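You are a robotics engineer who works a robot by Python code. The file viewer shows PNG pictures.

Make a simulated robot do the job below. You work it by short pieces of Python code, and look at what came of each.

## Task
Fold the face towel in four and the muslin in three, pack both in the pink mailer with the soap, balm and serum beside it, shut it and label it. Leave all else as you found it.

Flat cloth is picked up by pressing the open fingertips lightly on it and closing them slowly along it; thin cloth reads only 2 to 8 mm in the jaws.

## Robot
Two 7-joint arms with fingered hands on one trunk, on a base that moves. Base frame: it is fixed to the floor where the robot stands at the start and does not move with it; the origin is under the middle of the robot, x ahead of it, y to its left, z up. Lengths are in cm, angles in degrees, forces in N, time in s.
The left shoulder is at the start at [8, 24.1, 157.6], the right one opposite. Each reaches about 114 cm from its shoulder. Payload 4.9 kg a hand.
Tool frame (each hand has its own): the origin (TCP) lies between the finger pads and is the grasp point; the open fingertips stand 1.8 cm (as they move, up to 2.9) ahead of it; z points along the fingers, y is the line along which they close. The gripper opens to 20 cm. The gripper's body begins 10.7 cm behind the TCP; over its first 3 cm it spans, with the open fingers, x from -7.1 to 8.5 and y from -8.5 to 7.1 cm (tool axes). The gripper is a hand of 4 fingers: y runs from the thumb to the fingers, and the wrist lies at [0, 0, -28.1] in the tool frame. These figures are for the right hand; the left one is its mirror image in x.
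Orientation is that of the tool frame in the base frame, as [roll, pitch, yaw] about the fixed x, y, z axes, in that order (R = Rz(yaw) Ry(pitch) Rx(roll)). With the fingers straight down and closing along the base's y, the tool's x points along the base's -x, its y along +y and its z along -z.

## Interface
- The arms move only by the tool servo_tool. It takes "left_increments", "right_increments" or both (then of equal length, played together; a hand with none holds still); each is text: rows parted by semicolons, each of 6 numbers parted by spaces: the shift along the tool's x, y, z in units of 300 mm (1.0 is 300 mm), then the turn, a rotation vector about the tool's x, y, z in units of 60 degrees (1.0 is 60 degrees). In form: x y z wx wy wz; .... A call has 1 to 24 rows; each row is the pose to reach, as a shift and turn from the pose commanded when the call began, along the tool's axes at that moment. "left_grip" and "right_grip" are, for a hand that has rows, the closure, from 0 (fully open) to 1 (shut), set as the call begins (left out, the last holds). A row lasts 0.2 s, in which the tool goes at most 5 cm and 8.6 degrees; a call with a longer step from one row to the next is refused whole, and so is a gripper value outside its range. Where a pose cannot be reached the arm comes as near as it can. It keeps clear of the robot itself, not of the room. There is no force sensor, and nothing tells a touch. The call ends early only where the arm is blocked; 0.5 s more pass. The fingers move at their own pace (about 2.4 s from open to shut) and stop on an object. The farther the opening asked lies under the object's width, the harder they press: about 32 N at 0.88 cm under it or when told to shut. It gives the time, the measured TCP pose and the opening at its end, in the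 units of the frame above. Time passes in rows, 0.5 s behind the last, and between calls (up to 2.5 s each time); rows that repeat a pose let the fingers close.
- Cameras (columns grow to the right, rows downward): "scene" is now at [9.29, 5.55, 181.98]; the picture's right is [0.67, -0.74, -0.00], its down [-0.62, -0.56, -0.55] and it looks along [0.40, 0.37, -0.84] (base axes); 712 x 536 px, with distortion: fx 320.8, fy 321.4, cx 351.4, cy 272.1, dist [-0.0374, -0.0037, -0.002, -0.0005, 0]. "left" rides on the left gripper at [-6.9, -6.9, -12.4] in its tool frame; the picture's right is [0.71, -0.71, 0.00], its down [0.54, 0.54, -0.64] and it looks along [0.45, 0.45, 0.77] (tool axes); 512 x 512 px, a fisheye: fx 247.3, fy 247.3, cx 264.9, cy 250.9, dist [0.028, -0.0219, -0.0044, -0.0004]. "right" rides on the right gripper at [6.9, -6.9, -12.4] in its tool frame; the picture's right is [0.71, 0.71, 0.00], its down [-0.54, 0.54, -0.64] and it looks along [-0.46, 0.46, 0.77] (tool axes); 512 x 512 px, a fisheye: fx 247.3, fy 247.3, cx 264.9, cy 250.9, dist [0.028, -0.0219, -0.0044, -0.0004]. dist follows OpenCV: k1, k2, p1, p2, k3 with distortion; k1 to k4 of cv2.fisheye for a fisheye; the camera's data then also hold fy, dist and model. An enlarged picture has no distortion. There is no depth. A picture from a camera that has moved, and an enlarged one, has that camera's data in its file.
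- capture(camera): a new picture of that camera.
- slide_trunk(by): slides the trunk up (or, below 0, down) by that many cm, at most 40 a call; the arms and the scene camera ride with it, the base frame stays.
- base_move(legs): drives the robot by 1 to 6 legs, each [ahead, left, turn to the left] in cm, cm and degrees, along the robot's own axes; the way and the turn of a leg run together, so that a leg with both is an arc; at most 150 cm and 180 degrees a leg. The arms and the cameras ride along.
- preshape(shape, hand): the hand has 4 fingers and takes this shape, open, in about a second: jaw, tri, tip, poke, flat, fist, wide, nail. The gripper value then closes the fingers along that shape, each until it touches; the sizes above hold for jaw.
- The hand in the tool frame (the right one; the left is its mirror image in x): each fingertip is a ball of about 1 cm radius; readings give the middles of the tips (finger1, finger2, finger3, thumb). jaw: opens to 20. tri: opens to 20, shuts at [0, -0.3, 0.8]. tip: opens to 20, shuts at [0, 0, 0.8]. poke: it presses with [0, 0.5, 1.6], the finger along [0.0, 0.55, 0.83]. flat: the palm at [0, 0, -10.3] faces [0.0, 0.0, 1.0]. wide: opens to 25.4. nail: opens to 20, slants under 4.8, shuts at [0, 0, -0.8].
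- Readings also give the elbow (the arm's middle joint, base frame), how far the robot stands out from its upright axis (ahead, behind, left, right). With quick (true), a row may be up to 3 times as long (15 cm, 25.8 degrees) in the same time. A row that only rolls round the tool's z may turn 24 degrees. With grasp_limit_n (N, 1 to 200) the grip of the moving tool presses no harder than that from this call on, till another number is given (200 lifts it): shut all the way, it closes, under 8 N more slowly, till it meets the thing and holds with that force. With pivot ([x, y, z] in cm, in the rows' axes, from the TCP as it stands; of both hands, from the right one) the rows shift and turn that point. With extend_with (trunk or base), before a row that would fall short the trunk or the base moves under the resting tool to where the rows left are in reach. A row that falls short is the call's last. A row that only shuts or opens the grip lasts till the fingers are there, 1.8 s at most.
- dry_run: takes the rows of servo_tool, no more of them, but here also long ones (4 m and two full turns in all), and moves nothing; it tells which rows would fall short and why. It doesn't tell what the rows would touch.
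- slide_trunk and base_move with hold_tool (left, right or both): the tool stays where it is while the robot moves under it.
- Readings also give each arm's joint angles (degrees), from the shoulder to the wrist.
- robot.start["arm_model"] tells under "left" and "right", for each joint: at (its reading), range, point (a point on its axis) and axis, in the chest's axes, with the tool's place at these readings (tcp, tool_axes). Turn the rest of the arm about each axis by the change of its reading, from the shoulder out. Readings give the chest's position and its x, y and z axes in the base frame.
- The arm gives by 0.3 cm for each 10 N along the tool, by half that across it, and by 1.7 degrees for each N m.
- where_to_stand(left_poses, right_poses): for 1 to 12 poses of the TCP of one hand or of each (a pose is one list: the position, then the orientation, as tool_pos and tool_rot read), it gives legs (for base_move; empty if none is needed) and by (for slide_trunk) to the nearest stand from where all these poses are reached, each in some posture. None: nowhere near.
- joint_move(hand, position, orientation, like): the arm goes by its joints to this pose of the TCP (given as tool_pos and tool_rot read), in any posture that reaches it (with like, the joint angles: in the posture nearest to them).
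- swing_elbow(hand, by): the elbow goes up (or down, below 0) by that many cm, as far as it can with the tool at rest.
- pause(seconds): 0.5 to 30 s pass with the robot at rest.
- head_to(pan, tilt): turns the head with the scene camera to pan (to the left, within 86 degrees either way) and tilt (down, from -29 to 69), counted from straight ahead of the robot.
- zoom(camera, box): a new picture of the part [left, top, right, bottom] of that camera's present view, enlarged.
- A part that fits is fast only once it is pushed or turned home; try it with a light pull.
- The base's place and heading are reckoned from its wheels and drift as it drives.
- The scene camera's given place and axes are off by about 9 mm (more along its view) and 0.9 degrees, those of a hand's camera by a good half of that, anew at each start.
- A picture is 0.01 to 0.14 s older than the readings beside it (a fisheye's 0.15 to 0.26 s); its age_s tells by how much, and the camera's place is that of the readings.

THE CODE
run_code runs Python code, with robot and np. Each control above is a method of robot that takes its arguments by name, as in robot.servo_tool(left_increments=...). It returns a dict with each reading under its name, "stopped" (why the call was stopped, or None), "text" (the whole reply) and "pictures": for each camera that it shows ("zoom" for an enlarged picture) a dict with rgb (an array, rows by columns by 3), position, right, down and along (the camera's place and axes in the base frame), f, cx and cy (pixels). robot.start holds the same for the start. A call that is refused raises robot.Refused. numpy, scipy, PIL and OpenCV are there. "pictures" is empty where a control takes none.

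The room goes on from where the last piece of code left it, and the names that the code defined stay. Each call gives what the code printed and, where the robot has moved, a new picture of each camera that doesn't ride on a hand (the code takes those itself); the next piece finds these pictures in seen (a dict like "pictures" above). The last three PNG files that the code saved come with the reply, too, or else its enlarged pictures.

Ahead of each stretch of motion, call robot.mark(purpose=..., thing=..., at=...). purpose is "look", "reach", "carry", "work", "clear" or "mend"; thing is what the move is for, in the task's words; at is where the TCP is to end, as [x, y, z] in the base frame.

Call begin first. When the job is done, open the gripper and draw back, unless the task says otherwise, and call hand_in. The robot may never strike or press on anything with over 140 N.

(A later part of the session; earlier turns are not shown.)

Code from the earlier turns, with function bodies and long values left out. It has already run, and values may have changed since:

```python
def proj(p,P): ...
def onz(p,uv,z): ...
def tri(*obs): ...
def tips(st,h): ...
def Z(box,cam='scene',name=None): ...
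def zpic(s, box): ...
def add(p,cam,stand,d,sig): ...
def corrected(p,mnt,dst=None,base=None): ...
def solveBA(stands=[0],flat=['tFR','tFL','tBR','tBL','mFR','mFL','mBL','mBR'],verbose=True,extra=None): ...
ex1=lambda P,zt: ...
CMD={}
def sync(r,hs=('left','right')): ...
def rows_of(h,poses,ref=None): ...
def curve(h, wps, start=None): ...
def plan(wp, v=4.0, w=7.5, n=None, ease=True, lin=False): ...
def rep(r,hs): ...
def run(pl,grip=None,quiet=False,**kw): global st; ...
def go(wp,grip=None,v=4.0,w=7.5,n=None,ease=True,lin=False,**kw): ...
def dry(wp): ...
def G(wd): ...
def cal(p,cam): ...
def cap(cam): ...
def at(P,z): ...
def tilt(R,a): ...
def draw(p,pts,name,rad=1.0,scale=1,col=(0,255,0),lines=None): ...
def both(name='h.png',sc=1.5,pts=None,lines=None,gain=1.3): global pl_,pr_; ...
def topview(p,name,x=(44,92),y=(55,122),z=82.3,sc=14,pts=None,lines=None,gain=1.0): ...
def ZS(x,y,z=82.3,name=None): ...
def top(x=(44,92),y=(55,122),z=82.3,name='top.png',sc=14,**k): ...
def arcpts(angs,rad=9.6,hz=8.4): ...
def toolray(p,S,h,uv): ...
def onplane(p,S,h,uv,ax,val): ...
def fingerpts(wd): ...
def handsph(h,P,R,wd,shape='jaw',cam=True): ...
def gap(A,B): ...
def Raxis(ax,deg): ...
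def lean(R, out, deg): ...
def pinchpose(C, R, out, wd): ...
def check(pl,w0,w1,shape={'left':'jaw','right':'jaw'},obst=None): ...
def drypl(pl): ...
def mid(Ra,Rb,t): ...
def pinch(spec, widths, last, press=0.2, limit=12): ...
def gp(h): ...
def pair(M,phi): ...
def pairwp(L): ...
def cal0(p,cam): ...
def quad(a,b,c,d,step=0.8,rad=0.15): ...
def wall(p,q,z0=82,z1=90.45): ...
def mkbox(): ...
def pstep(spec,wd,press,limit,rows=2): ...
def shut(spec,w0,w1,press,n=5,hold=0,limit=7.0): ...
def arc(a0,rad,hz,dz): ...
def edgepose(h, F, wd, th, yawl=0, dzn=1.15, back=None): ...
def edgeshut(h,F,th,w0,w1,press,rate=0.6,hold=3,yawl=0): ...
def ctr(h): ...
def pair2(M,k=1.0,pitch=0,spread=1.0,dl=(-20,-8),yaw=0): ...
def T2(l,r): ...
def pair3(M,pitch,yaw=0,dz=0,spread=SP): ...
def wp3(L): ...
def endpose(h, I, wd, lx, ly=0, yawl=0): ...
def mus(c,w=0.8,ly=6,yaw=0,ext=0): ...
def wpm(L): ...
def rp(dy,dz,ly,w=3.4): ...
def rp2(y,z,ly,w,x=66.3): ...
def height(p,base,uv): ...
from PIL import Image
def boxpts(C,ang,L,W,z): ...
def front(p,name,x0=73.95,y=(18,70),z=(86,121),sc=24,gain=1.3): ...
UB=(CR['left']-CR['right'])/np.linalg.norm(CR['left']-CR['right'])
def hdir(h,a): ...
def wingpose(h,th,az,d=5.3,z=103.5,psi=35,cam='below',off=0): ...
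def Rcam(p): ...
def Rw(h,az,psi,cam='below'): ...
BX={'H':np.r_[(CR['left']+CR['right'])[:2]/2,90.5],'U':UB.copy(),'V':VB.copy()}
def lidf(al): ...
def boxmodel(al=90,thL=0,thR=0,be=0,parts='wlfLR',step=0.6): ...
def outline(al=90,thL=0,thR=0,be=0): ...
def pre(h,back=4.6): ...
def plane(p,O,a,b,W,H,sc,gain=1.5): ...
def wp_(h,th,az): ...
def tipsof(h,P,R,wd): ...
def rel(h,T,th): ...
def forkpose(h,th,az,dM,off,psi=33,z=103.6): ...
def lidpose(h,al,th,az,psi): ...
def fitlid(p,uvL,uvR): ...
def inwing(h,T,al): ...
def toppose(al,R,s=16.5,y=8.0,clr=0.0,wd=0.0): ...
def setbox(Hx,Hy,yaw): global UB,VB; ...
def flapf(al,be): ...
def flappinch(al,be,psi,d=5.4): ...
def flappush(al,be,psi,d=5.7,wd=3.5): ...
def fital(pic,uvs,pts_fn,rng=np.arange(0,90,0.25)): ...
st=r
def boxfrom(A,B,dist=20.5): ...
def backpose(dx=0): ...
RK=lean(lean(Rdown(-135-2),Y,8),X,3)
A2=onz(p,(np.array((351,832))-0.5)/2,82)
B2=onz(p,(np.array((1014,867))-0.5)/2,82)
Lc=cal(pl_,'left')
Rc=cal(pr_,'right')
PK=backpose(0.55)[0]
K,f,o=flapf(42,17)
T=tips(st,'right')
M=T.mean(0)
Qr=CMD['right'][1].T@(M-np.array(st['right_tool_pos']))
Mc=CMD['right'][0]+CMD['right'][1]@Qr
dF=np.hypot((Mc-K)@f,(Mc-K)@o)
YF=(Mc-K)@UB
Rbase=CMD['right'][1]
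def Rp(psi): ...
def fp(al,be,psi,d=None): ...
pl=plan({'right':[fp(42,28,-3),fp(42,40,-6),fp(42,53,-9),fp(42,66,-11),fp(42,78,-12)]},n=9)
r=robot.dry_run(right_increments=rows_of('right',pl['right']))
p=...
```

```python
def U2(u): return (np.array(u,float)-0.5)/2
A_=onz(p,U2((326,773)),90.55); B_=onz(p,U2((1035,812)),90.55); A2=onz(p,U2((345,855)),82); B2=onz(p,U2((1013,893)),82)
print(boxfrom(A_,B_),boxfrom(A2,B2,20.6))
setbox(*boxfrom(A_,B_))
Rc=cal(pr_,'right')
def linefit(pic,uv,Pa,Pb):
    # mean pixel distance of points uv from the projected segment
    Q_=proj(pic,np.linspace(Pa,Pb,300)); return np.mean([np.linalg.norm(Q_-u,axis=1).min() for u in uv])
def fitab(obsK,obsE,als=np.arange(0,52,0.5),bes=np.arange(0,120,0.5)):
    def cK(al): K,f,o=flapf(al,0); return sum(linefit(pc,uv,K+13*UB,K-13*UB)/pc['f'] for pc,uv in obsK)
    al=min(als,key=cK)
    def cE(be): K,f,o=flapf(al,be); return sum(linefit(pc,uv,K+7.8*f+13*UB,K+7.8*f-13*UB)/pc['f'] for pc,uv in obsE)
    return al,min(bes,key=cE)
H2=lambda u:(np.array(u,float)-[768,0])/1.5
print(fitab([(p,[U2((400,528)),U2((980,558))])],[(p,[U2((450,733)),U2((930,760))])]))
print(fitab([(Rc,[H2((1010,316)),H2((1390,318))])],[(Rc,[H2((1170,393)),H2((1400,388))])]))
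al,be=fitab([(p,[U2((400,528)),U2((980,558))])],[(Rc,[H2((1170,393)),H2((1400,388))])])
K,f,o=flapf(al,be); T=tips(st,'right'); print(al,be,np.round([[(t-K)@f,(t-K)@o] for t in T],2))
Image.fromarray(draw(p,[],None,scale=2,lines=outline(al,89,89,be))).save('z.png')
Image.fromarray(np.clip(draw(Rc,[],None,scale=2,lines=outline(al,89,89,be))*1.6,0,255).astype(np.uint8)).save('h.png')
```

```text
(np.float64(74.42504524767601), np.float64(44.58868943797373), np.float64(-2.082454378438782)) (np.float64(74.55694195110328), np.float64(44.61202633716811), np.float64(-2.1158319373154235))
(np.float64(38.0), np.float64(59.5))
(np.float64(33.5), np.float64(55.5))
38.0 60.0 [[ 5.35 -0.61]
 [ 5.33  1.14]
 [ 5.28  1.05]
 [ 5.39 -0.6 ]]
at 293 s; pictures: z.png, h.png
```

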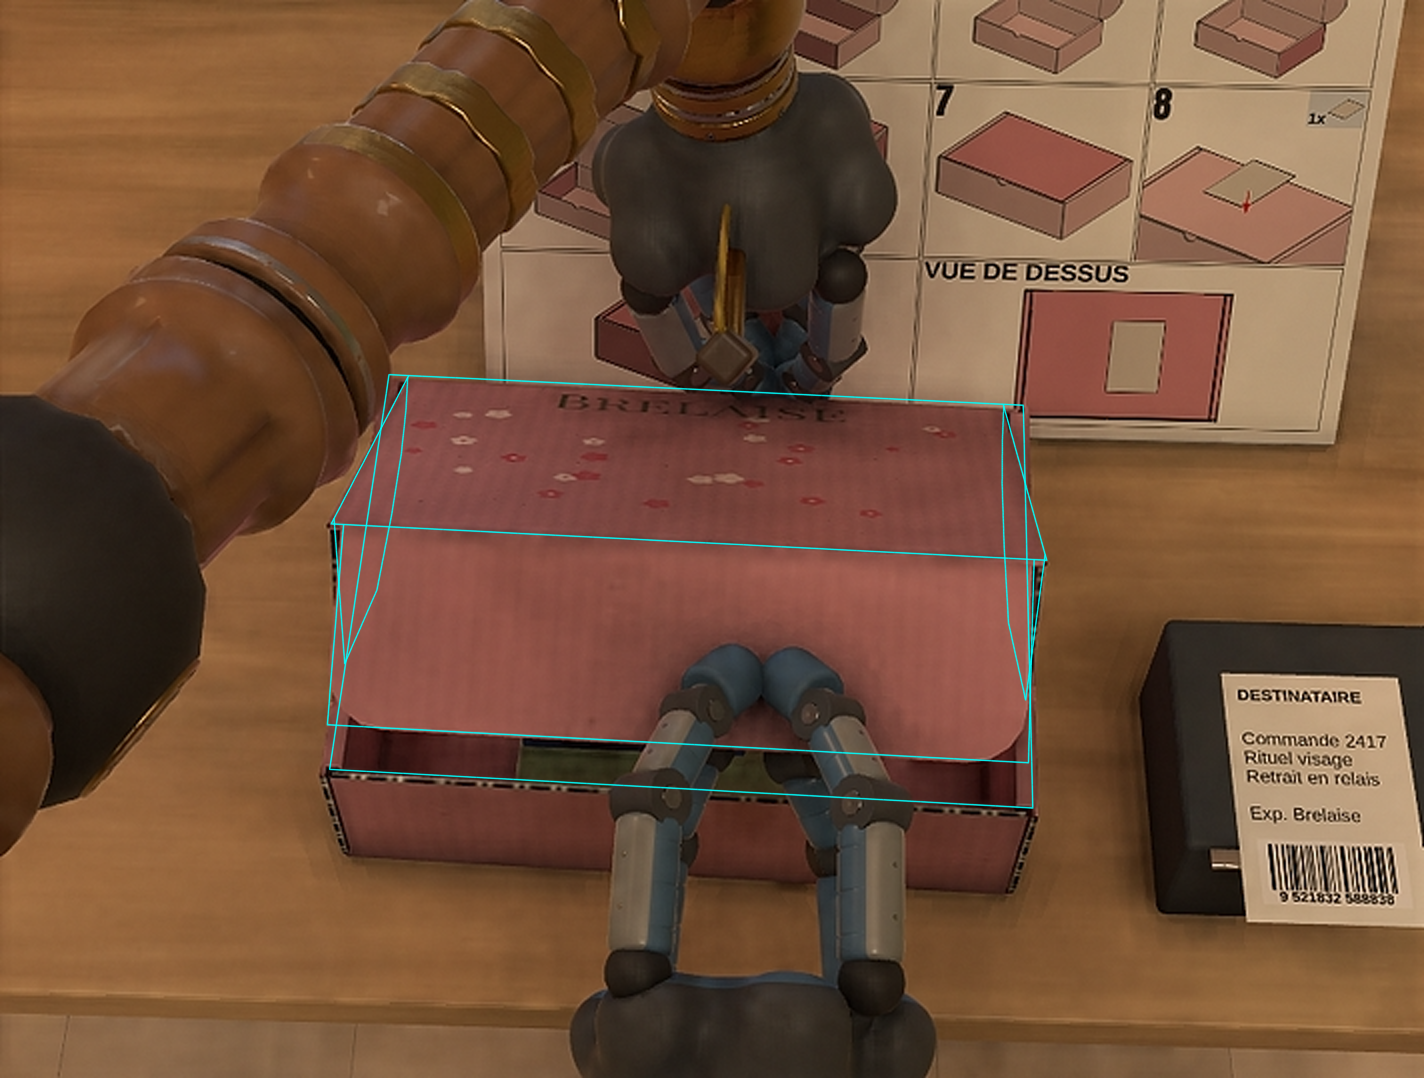

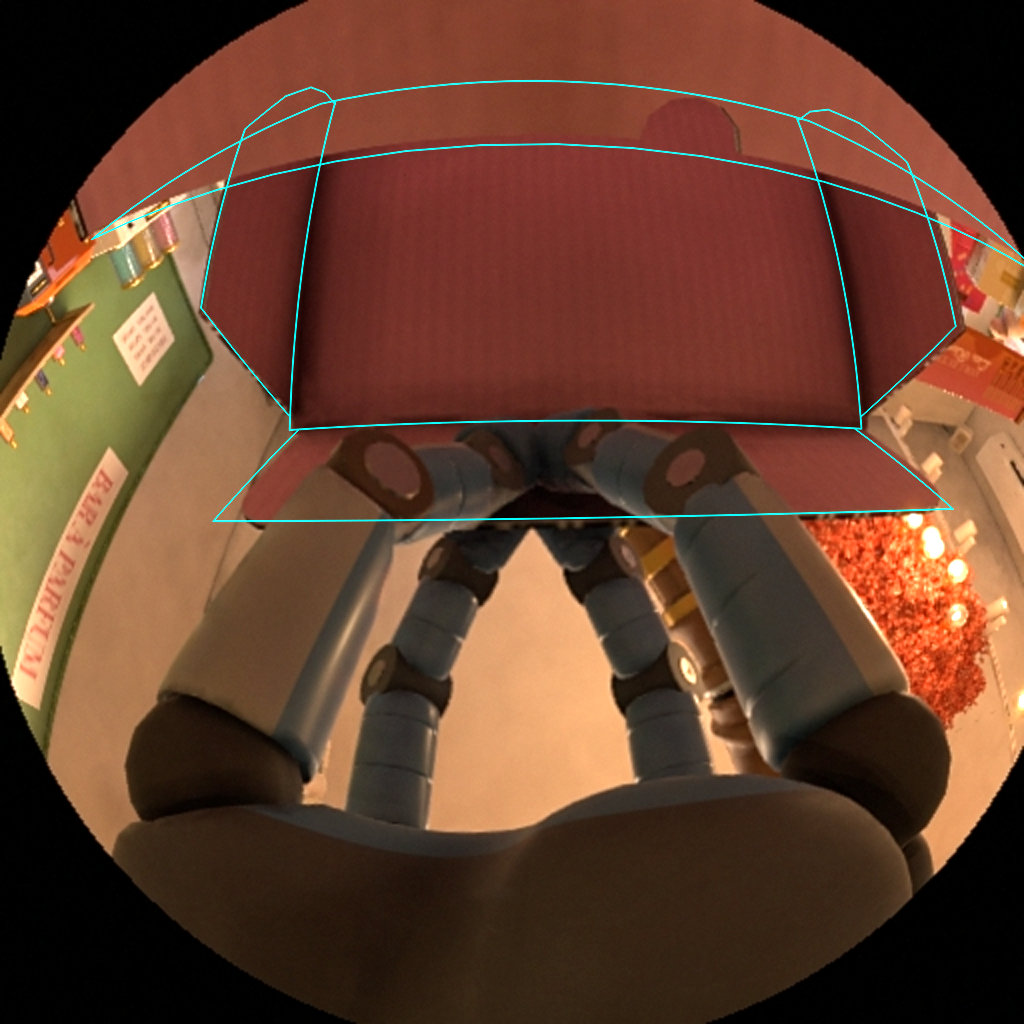

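```python
setbox(74.33,44.6,-2.1)
ERR=np.array([-0.66,0.0,0.32]); YF=(tips(st,'right').mean(0)-BX['H'])@UB; print(YF)
def fpe(al,be,psi,d=5.4,off=0.2):
    K,f,o=flapf(al,be); R=Rp(psi); return (K+d*f+off*o+YF*UB-R@Qr-ERR,R)
print(fpe(38,60,-12)[0]-CMD['right'][0])
pl=plan({'right':[fpe(38,68,-14),fpe(38,77,-16),fpe(38,85,-17)]},n=6)
print(gap(handsph('right',*pl['right'][-1],3.5),boxmodel(38,parts='w')))
r=robot.dry_run(right_increments=rows_of('right',pl['right'])); print(r['text'][:100])
def look(al,be):
    global p,Rc
    both('h0.png',gain=1.6); Rc=cal(pr_,'right')
    p=ZS((48,78),(24,66),96); Image.fromarray(draw(p,[],None,scale=2,lines=outline(al,89,89,be))).save('z.png')
    Image.fromarray(np.clip(draw(Rc,[],None,scale=2,lines=outline(al,89,89,be))*1.6,0,255).astype(np.uint8)).save('h.png')
    K,f,o=flapf(al,be); print('tips (along, out)',np.round([[(t-K)@f,(t-K)@o] for t in tips(st,'right')],2).tolist())
if 'every row' in r['text']:
    robot.mark(purpose='work',thing='mailer front flap',at=[float(x) for x in pl['right'][-1][0]])
    run(pl); rep(st,('left',)); print(st['right_fingertips']); look(38,85)
```

```text
-2.8752842602030486
[-0.23  0.09 -0.06]
1.728508166719508
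every row is in reach
right fingertips at the last pose, as now bent (base frame): [[55.5, 43.2, 97.
right [53.9  42.59 98.69] [64.1, 41.9, 71.0] err [-0.71  0.1   0.4 ] rot err [ 0.26 -1.98  0.33] w 0.68 q [-27.4, -12.0, -15.4, 73.0, -135.2, -64.9, 91.0]
left [76.42 41.56 90.19] [175.8, 7.7, 43.0] err [ 0.38  0.1  -0.01] rot err [-0.32 -0.22  0.1 ] w 0.01 q [-5.7, 44.5, -35.5, 41.8, 33.0, -79.8, -19.8]
[[0.96, 0.14, 0.82], [-0.46, 1.42, 0.54], [-1.48, 0.39, 0.57], [-0.04, -0.81, 0.76]]
tips (along, out) [[5.73, -0.43], [5.08, 1.39], [5.04, 1.34], [5.75, -0.39]]
at 295 s; pictures: scene, h0.png, z.png, h.png
```

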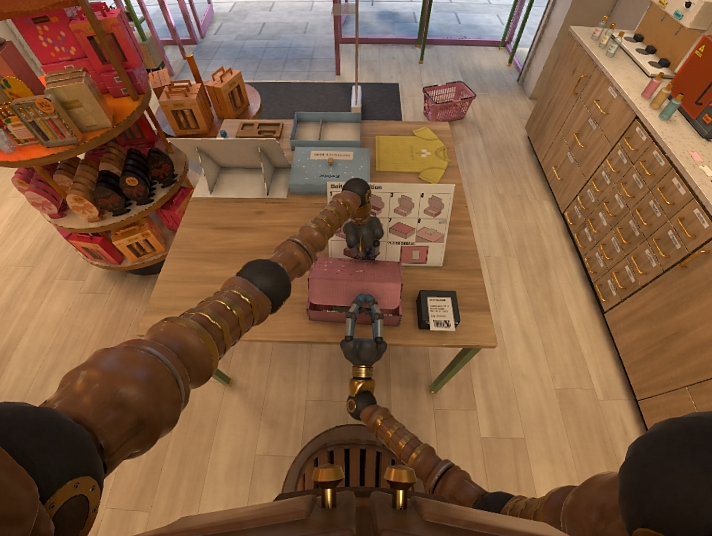

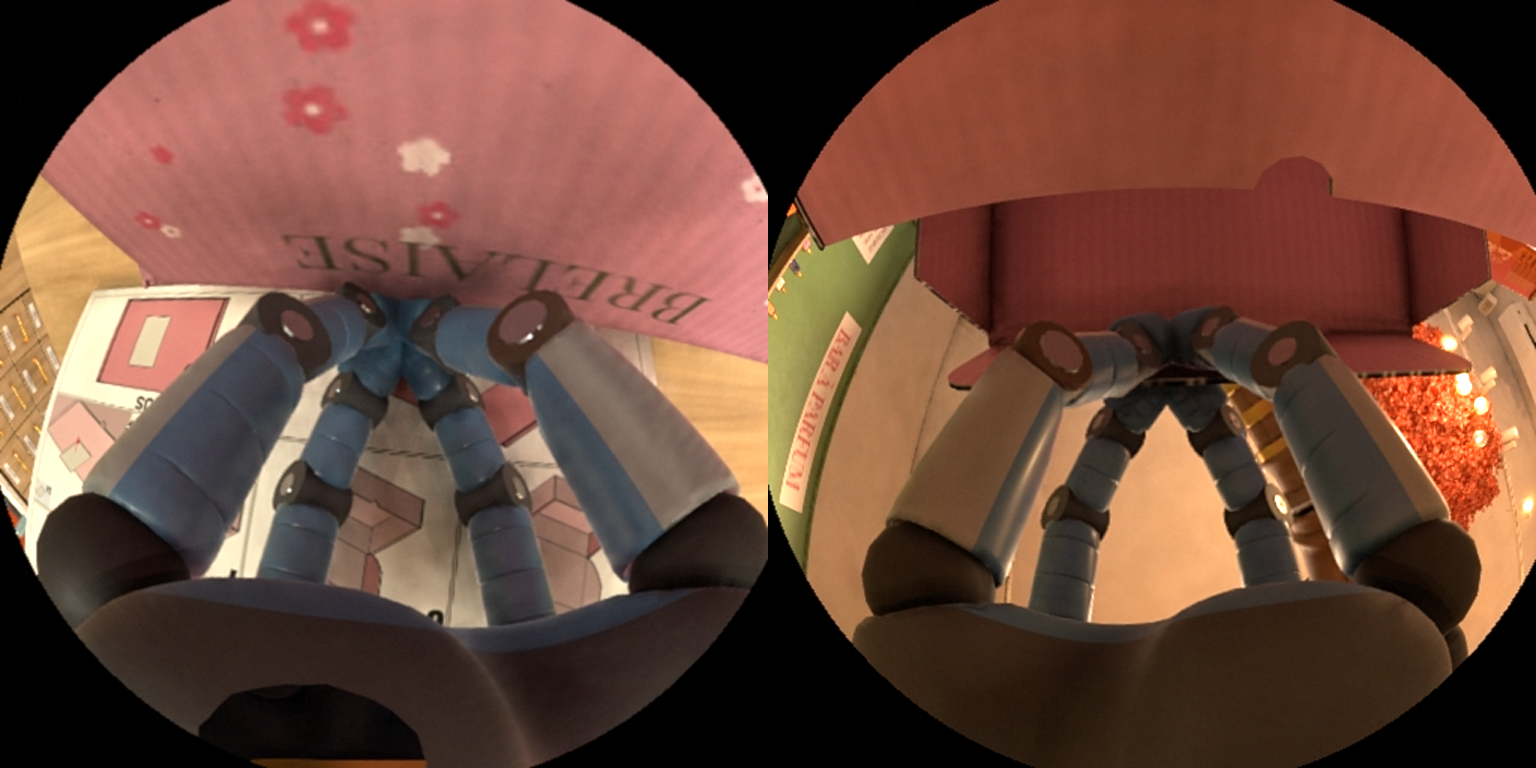

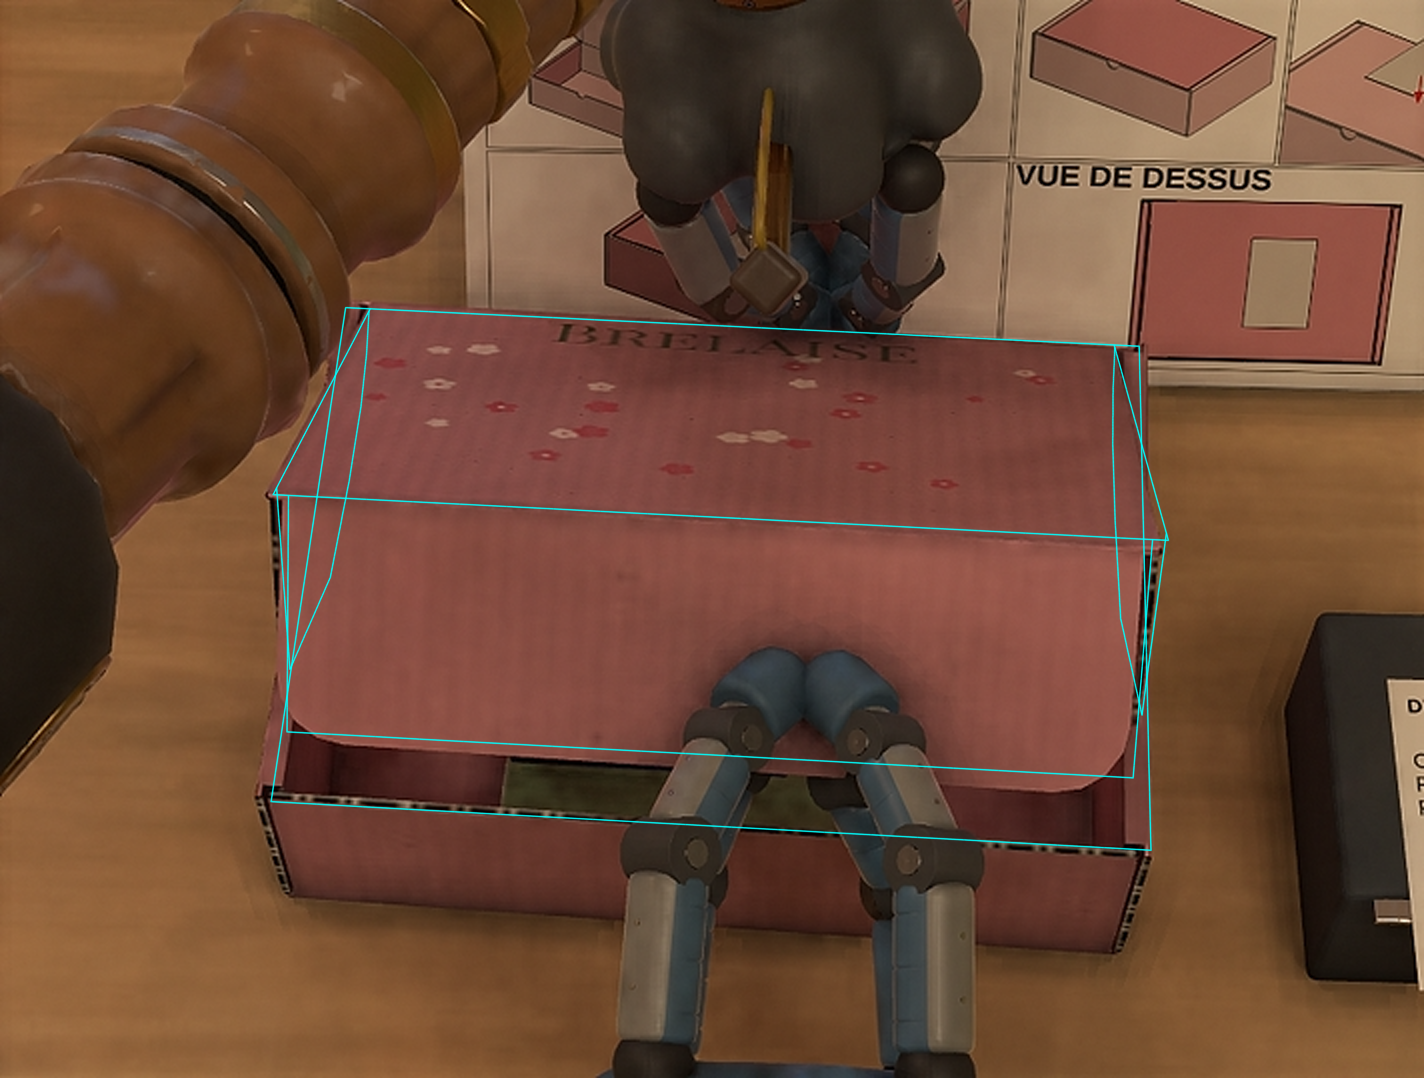

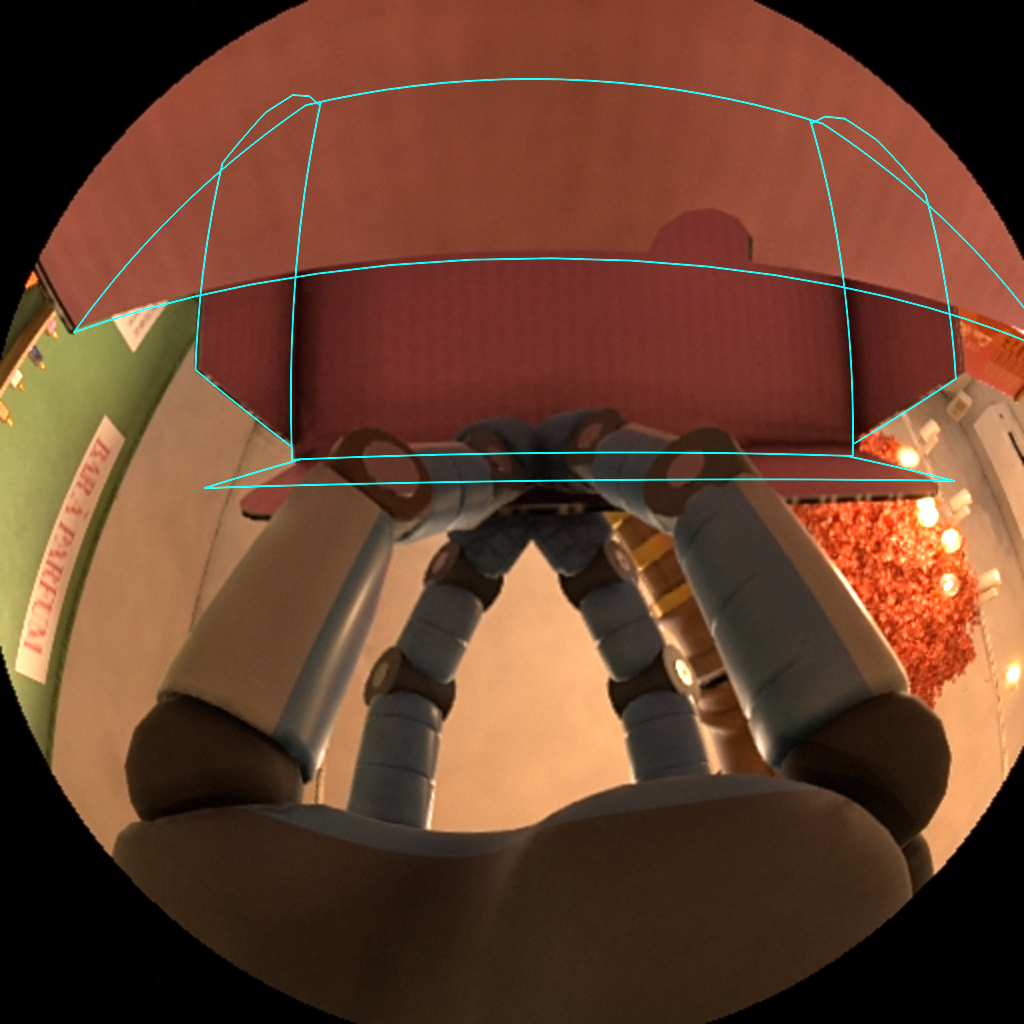

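```python
setbox(74.45,44.6,-2.1)
def push(al,be,psi,d,tipU,err):
    K,f,o=flapf(al,be); R=Rp(psi); return (K+d*f+0.95*o+YF*UB-R@tipU-err,R)
rr=5.5/2+1; tipU=np.array([-rr/2,rr/2,0.8])
tU0=np.array(st['right_fingertips'])[1:3].mean(0); print(tU0, push(38,80,-17,5.05,tU0,np.array([-0.71,0.1,0.4]))[0]-CMD['right'][0])
E1=np.array([-0.6,0.05,0.3])
pl=plan({'right':[push(38,82,-3,4.8,tipU,E1)]},n=5)
print([float(round(gap(handsph('right',P+E1,R,min(5.5,1.5*(i+1))),boxmodel(38,parts='w')),1)) for i,(P,R) in enumerate(pl['right'])])
robot.mark(purpose='work',thing='mailer front flap',at=[float(x) for x in pl['right'][-1][0]])
run(pl,grip={'right':G(5.5)}); rep(st,('left',)); print(st['right_fingertips']); look(38,82)
```

```text
[-0.97  0.91  0.55] [ 0.13 -0.08  0.1 ]
[3.1, 2.8, 2.6, 2.4, 2.4]
right [53.99 42.47 97.39] [84.7, 44.8, 85.0] err [-0.4   0.05  0.14] rot err [ 0.1  -0.76  0.05] w 5.84 q [-23.4, -17.9, -17.7, 86.8, -119.9, -49.5, 76.0]
left [76.43 41.55 90.2 ] [175.9, 7.6, 43.0] err [0.39 0.09 0.  ] rot err [-0.17 -0.23  0.08] w 0.01 q [-5.6, 44.4, -35.5, 42.2, 33.0, -80.0, -19.7]
[[3.8, 0.02, 0.8], [0.13, 4.28, 0.93], [-4.33, 0.1, 0.9], [-0.01, -3.83, 0.81]]
tips (along, out) [[8.25, -3.31], [4.53, 0.89], [4.37, 0.99], [8.21, -3.4]]
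at 297 s; pictures: scene, h0.png, z.png, h.png
```

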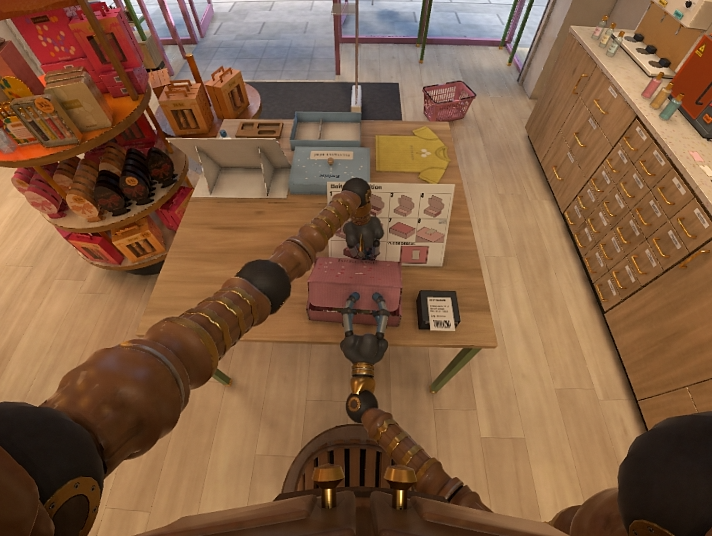

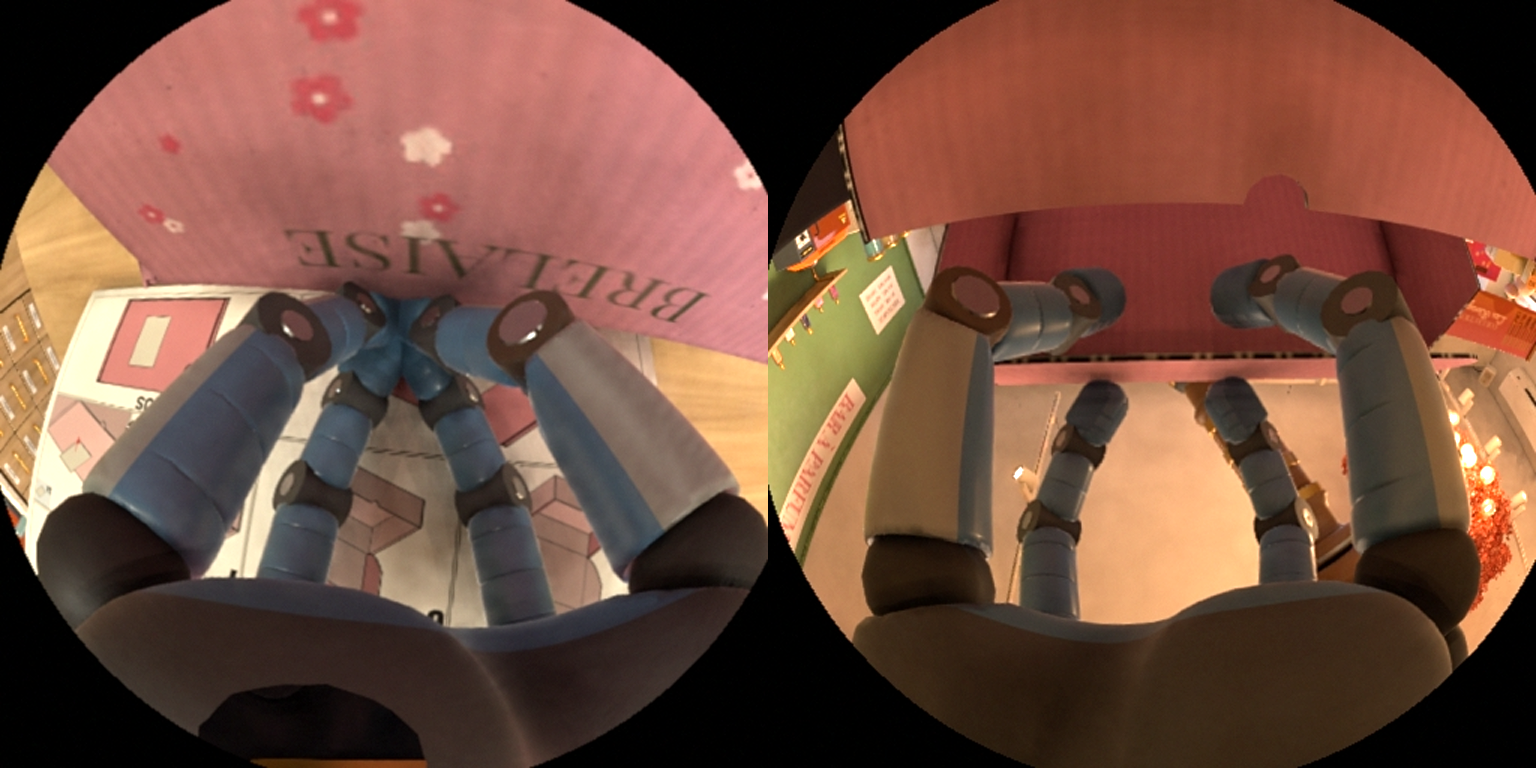

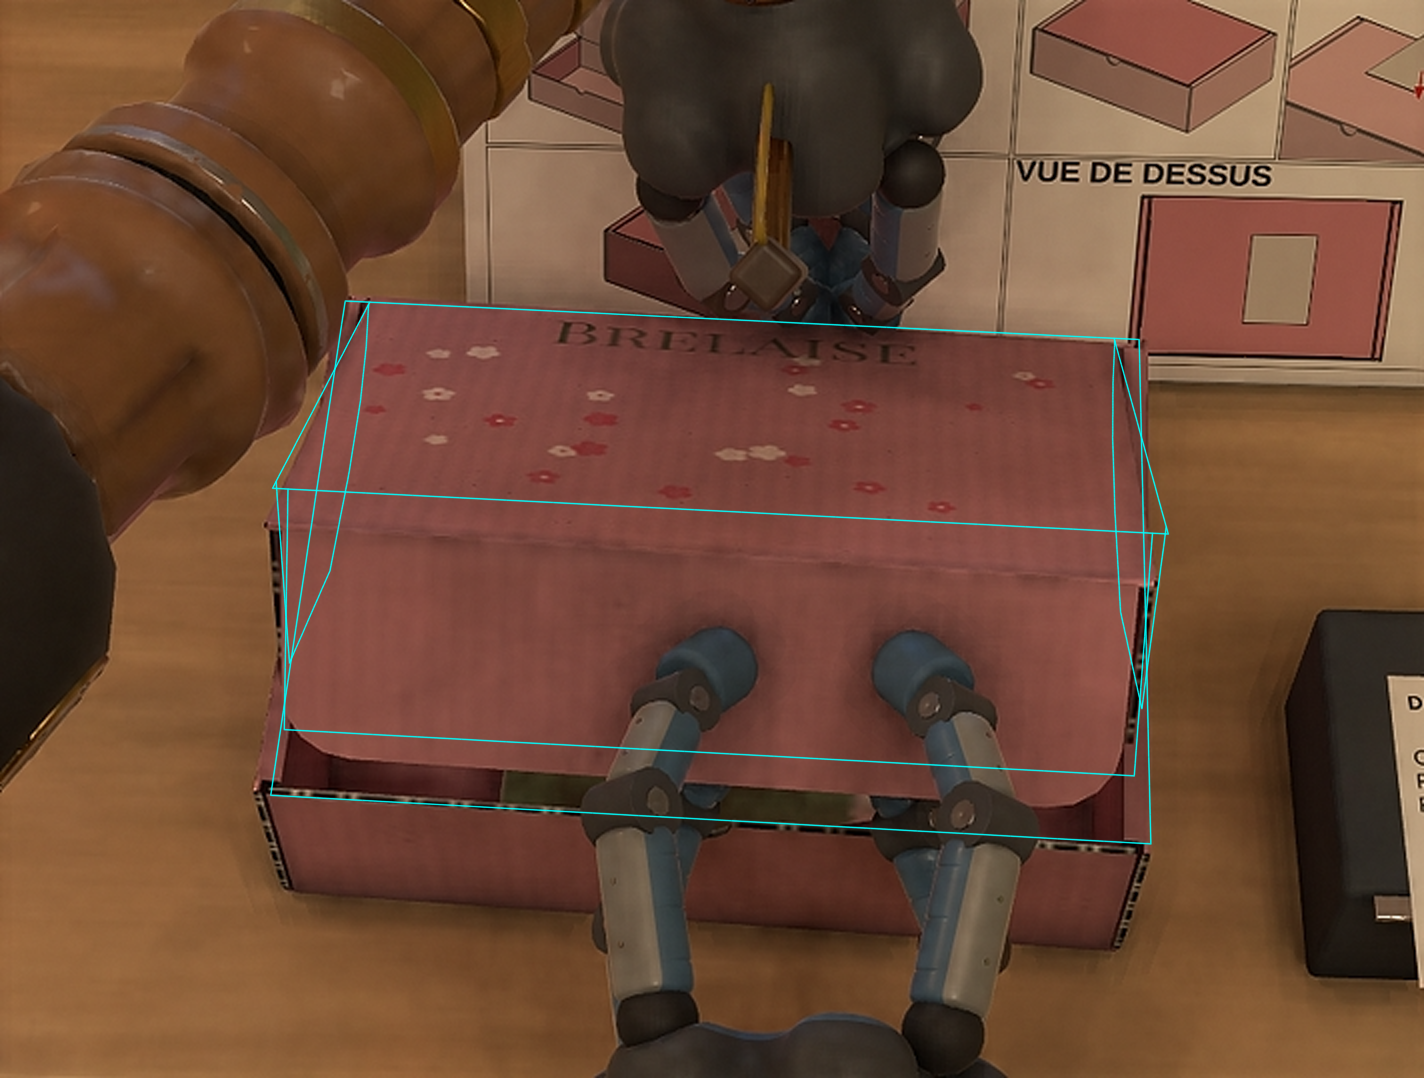

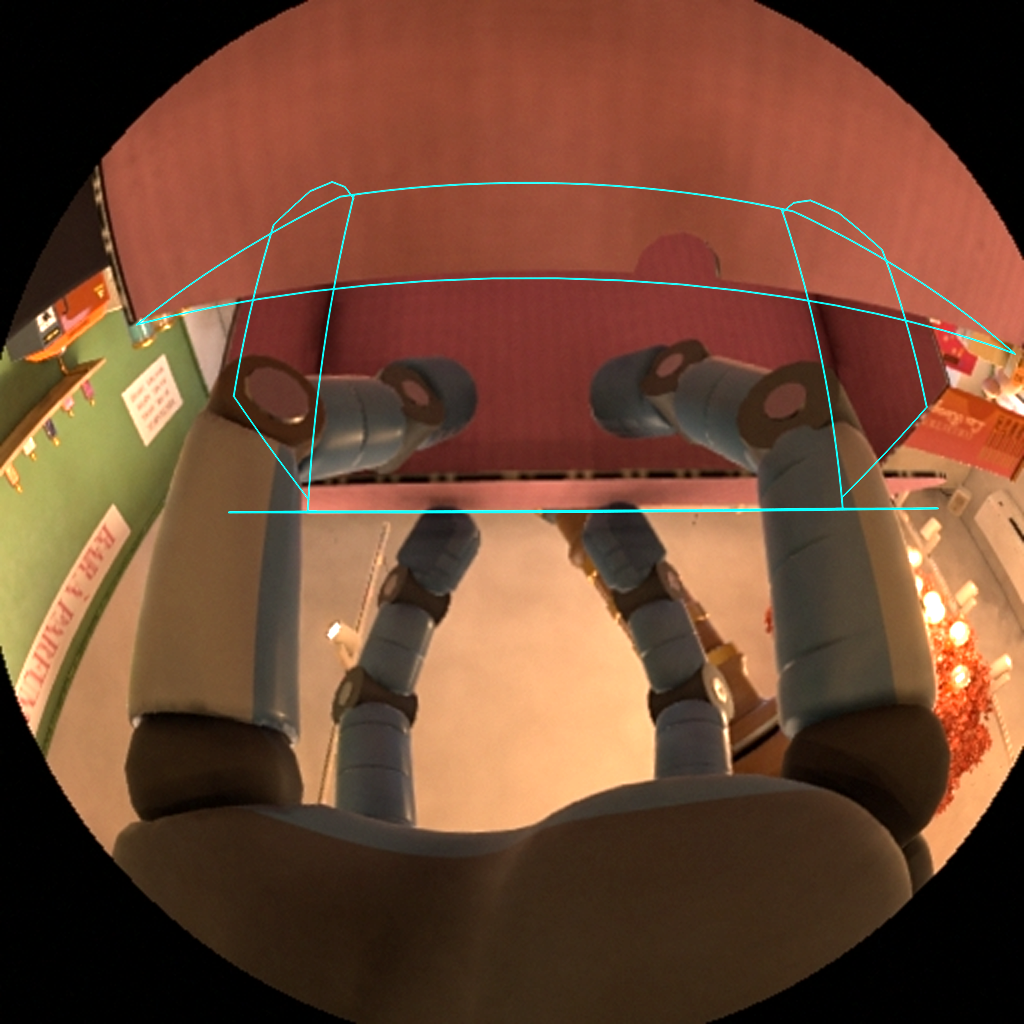

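```python
print(boxfrom(onz(p,U2((259,786)),90.55),onz(p,U2((1149,847)),90.55)))
al,be=fitab([(p,[U2((330,528)),U2((1100,580))])],[(Rc,[U2((520,476)),U2((700,474)),U2((930,475))])]); print(al,be)
print(fitab([(p,[U2((330,528)),U2((1100,580))])],[(p,[U2((400,763)),U2((1030,806))])]))
K,f,o=flapf(al,be); T=tips(st,'right'); print(np.round([[(t-K)@f,(t-K)@o] for t in T],2)); print(K,K+7.8*f,T)
E_=tri((p,U2((560,773))),(Rc,U2((640,474)))); print(E_)
Image.fromarray(draw(p,[],None,scale=2,lines=outline(al,89,89,be))).save('z.png')
```

```text
(np.float64(74.72821753916165), np.float64(44.52312645426976), np.float64(-2.9381206989394717))
34.0 85.0
(np.float64(34.0), np.float64(35.0))
[[ 7.2  -2.21]
 [ 2.99  1.51]
 [ 2.82  1.59]
 [ 7.17 -2.3 ]]
[ 57.84  45.21 101.76] [52.93 45.39 95.7 ] [[ 55.02  45.15  94.78]
 [ 54.79  45.57 100.38]
 [ 54.62  39.46 100.57]
 [ 54.92  39.74  94.74]]
(array([53.42, 47.89, 96.38]), [2.15, 2.15])
at 297 s; pictures: z.png
```

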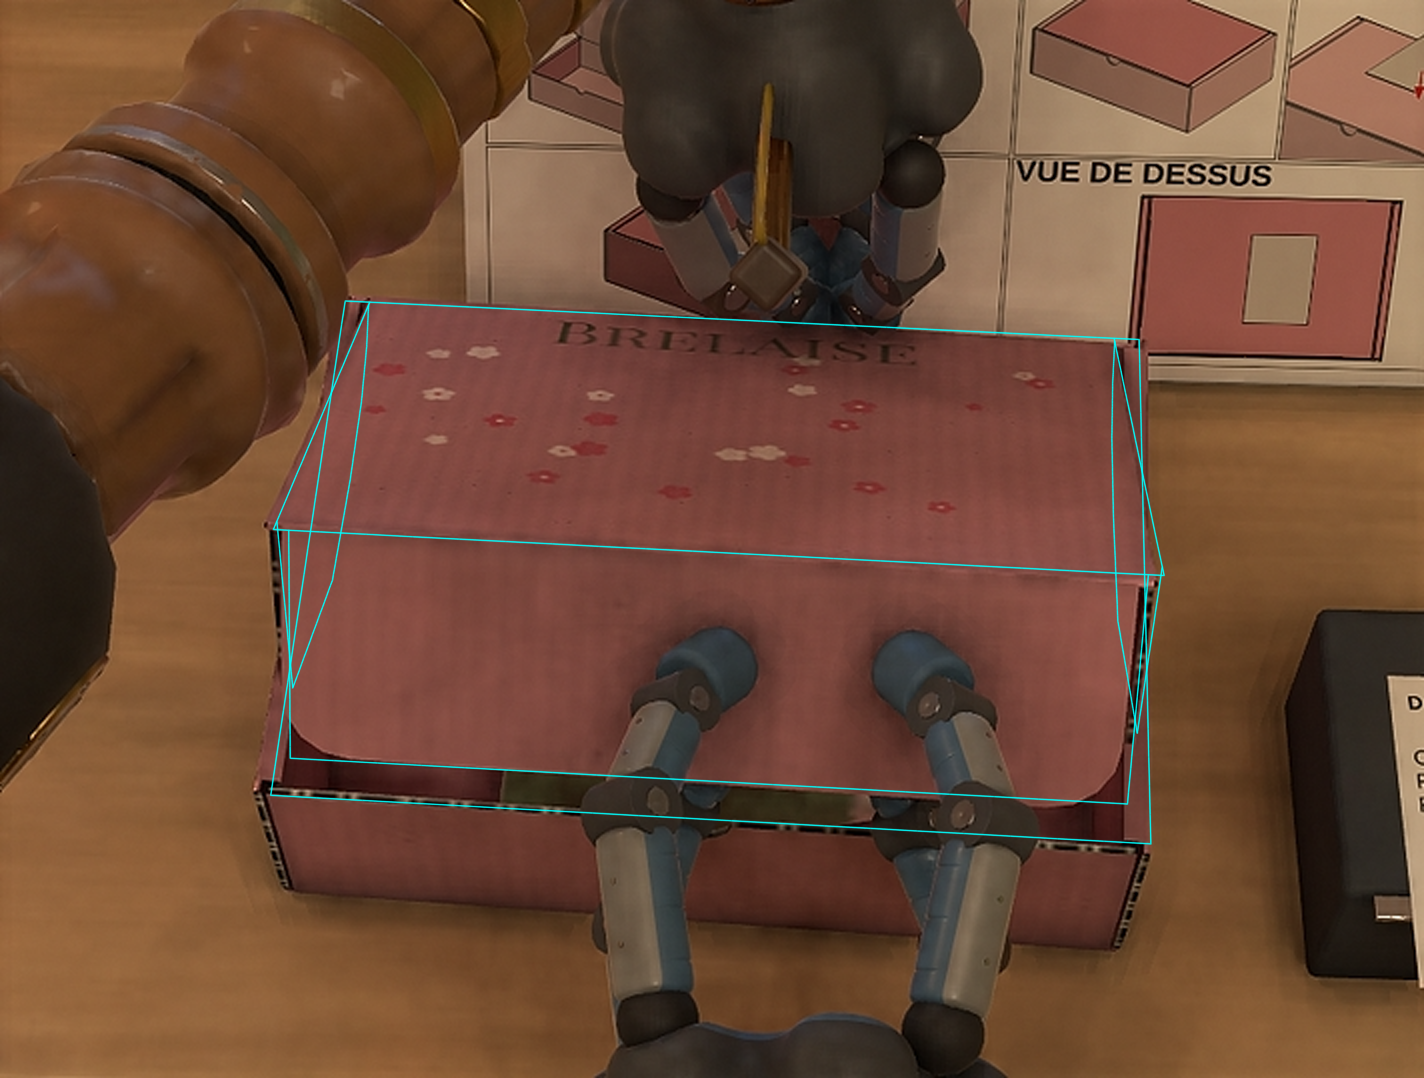

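```python
import re,ast
def tipsnow(h):
    r=robot.dry_run(**{h+'_increments':'0 0 0 0 0 0'}); return np.array(ast.literal_eval(re.search(h+r' fingertips at the last pose[^\[]*(\[\[.*?\]\])',r['text']).group(1)))
Tn=tipsnow('right'); print(Tn, CMD['right'][0]); print(np.round((Tn-CMD['right'][0])@CMD['right'][1],2))
setbox(74.6,44.55,-2.8)
both('h0.png',gain=1.6); Rc=cal(pr_,'right'); p=ZS((50,62),(34,54),97)
Image.fromarray(draw(p,list(T),None,scale=2,lines=outline(34,89,89,85),rad=1.0)).save('z.png')
z=cal(Z([180,170,360,330],'right'),'right')
Image.fromarray(np.clip(draw(z,list(T),None,scale=2,lines=outline(34,89,89,85),rad=1.0)*1.6,0,255).astype(np.uint8)).save('h.png')
```

```text
[[55.3 45.1 94.5]
 [55.  45.  99.7]
 [55.  39.5 99.8]
 [55.2 39.7 94.5]] [54.39 42.42 97.25]
[[ 3.89 -0.06  0.71]
 [ 0.12  3.54  0.68]
 [-3.83 -0.28  0.81]
 [ 0.07 -3.89  0.73]]
at 297 s; pictures: scene, h0.png, z.png, h.png
```

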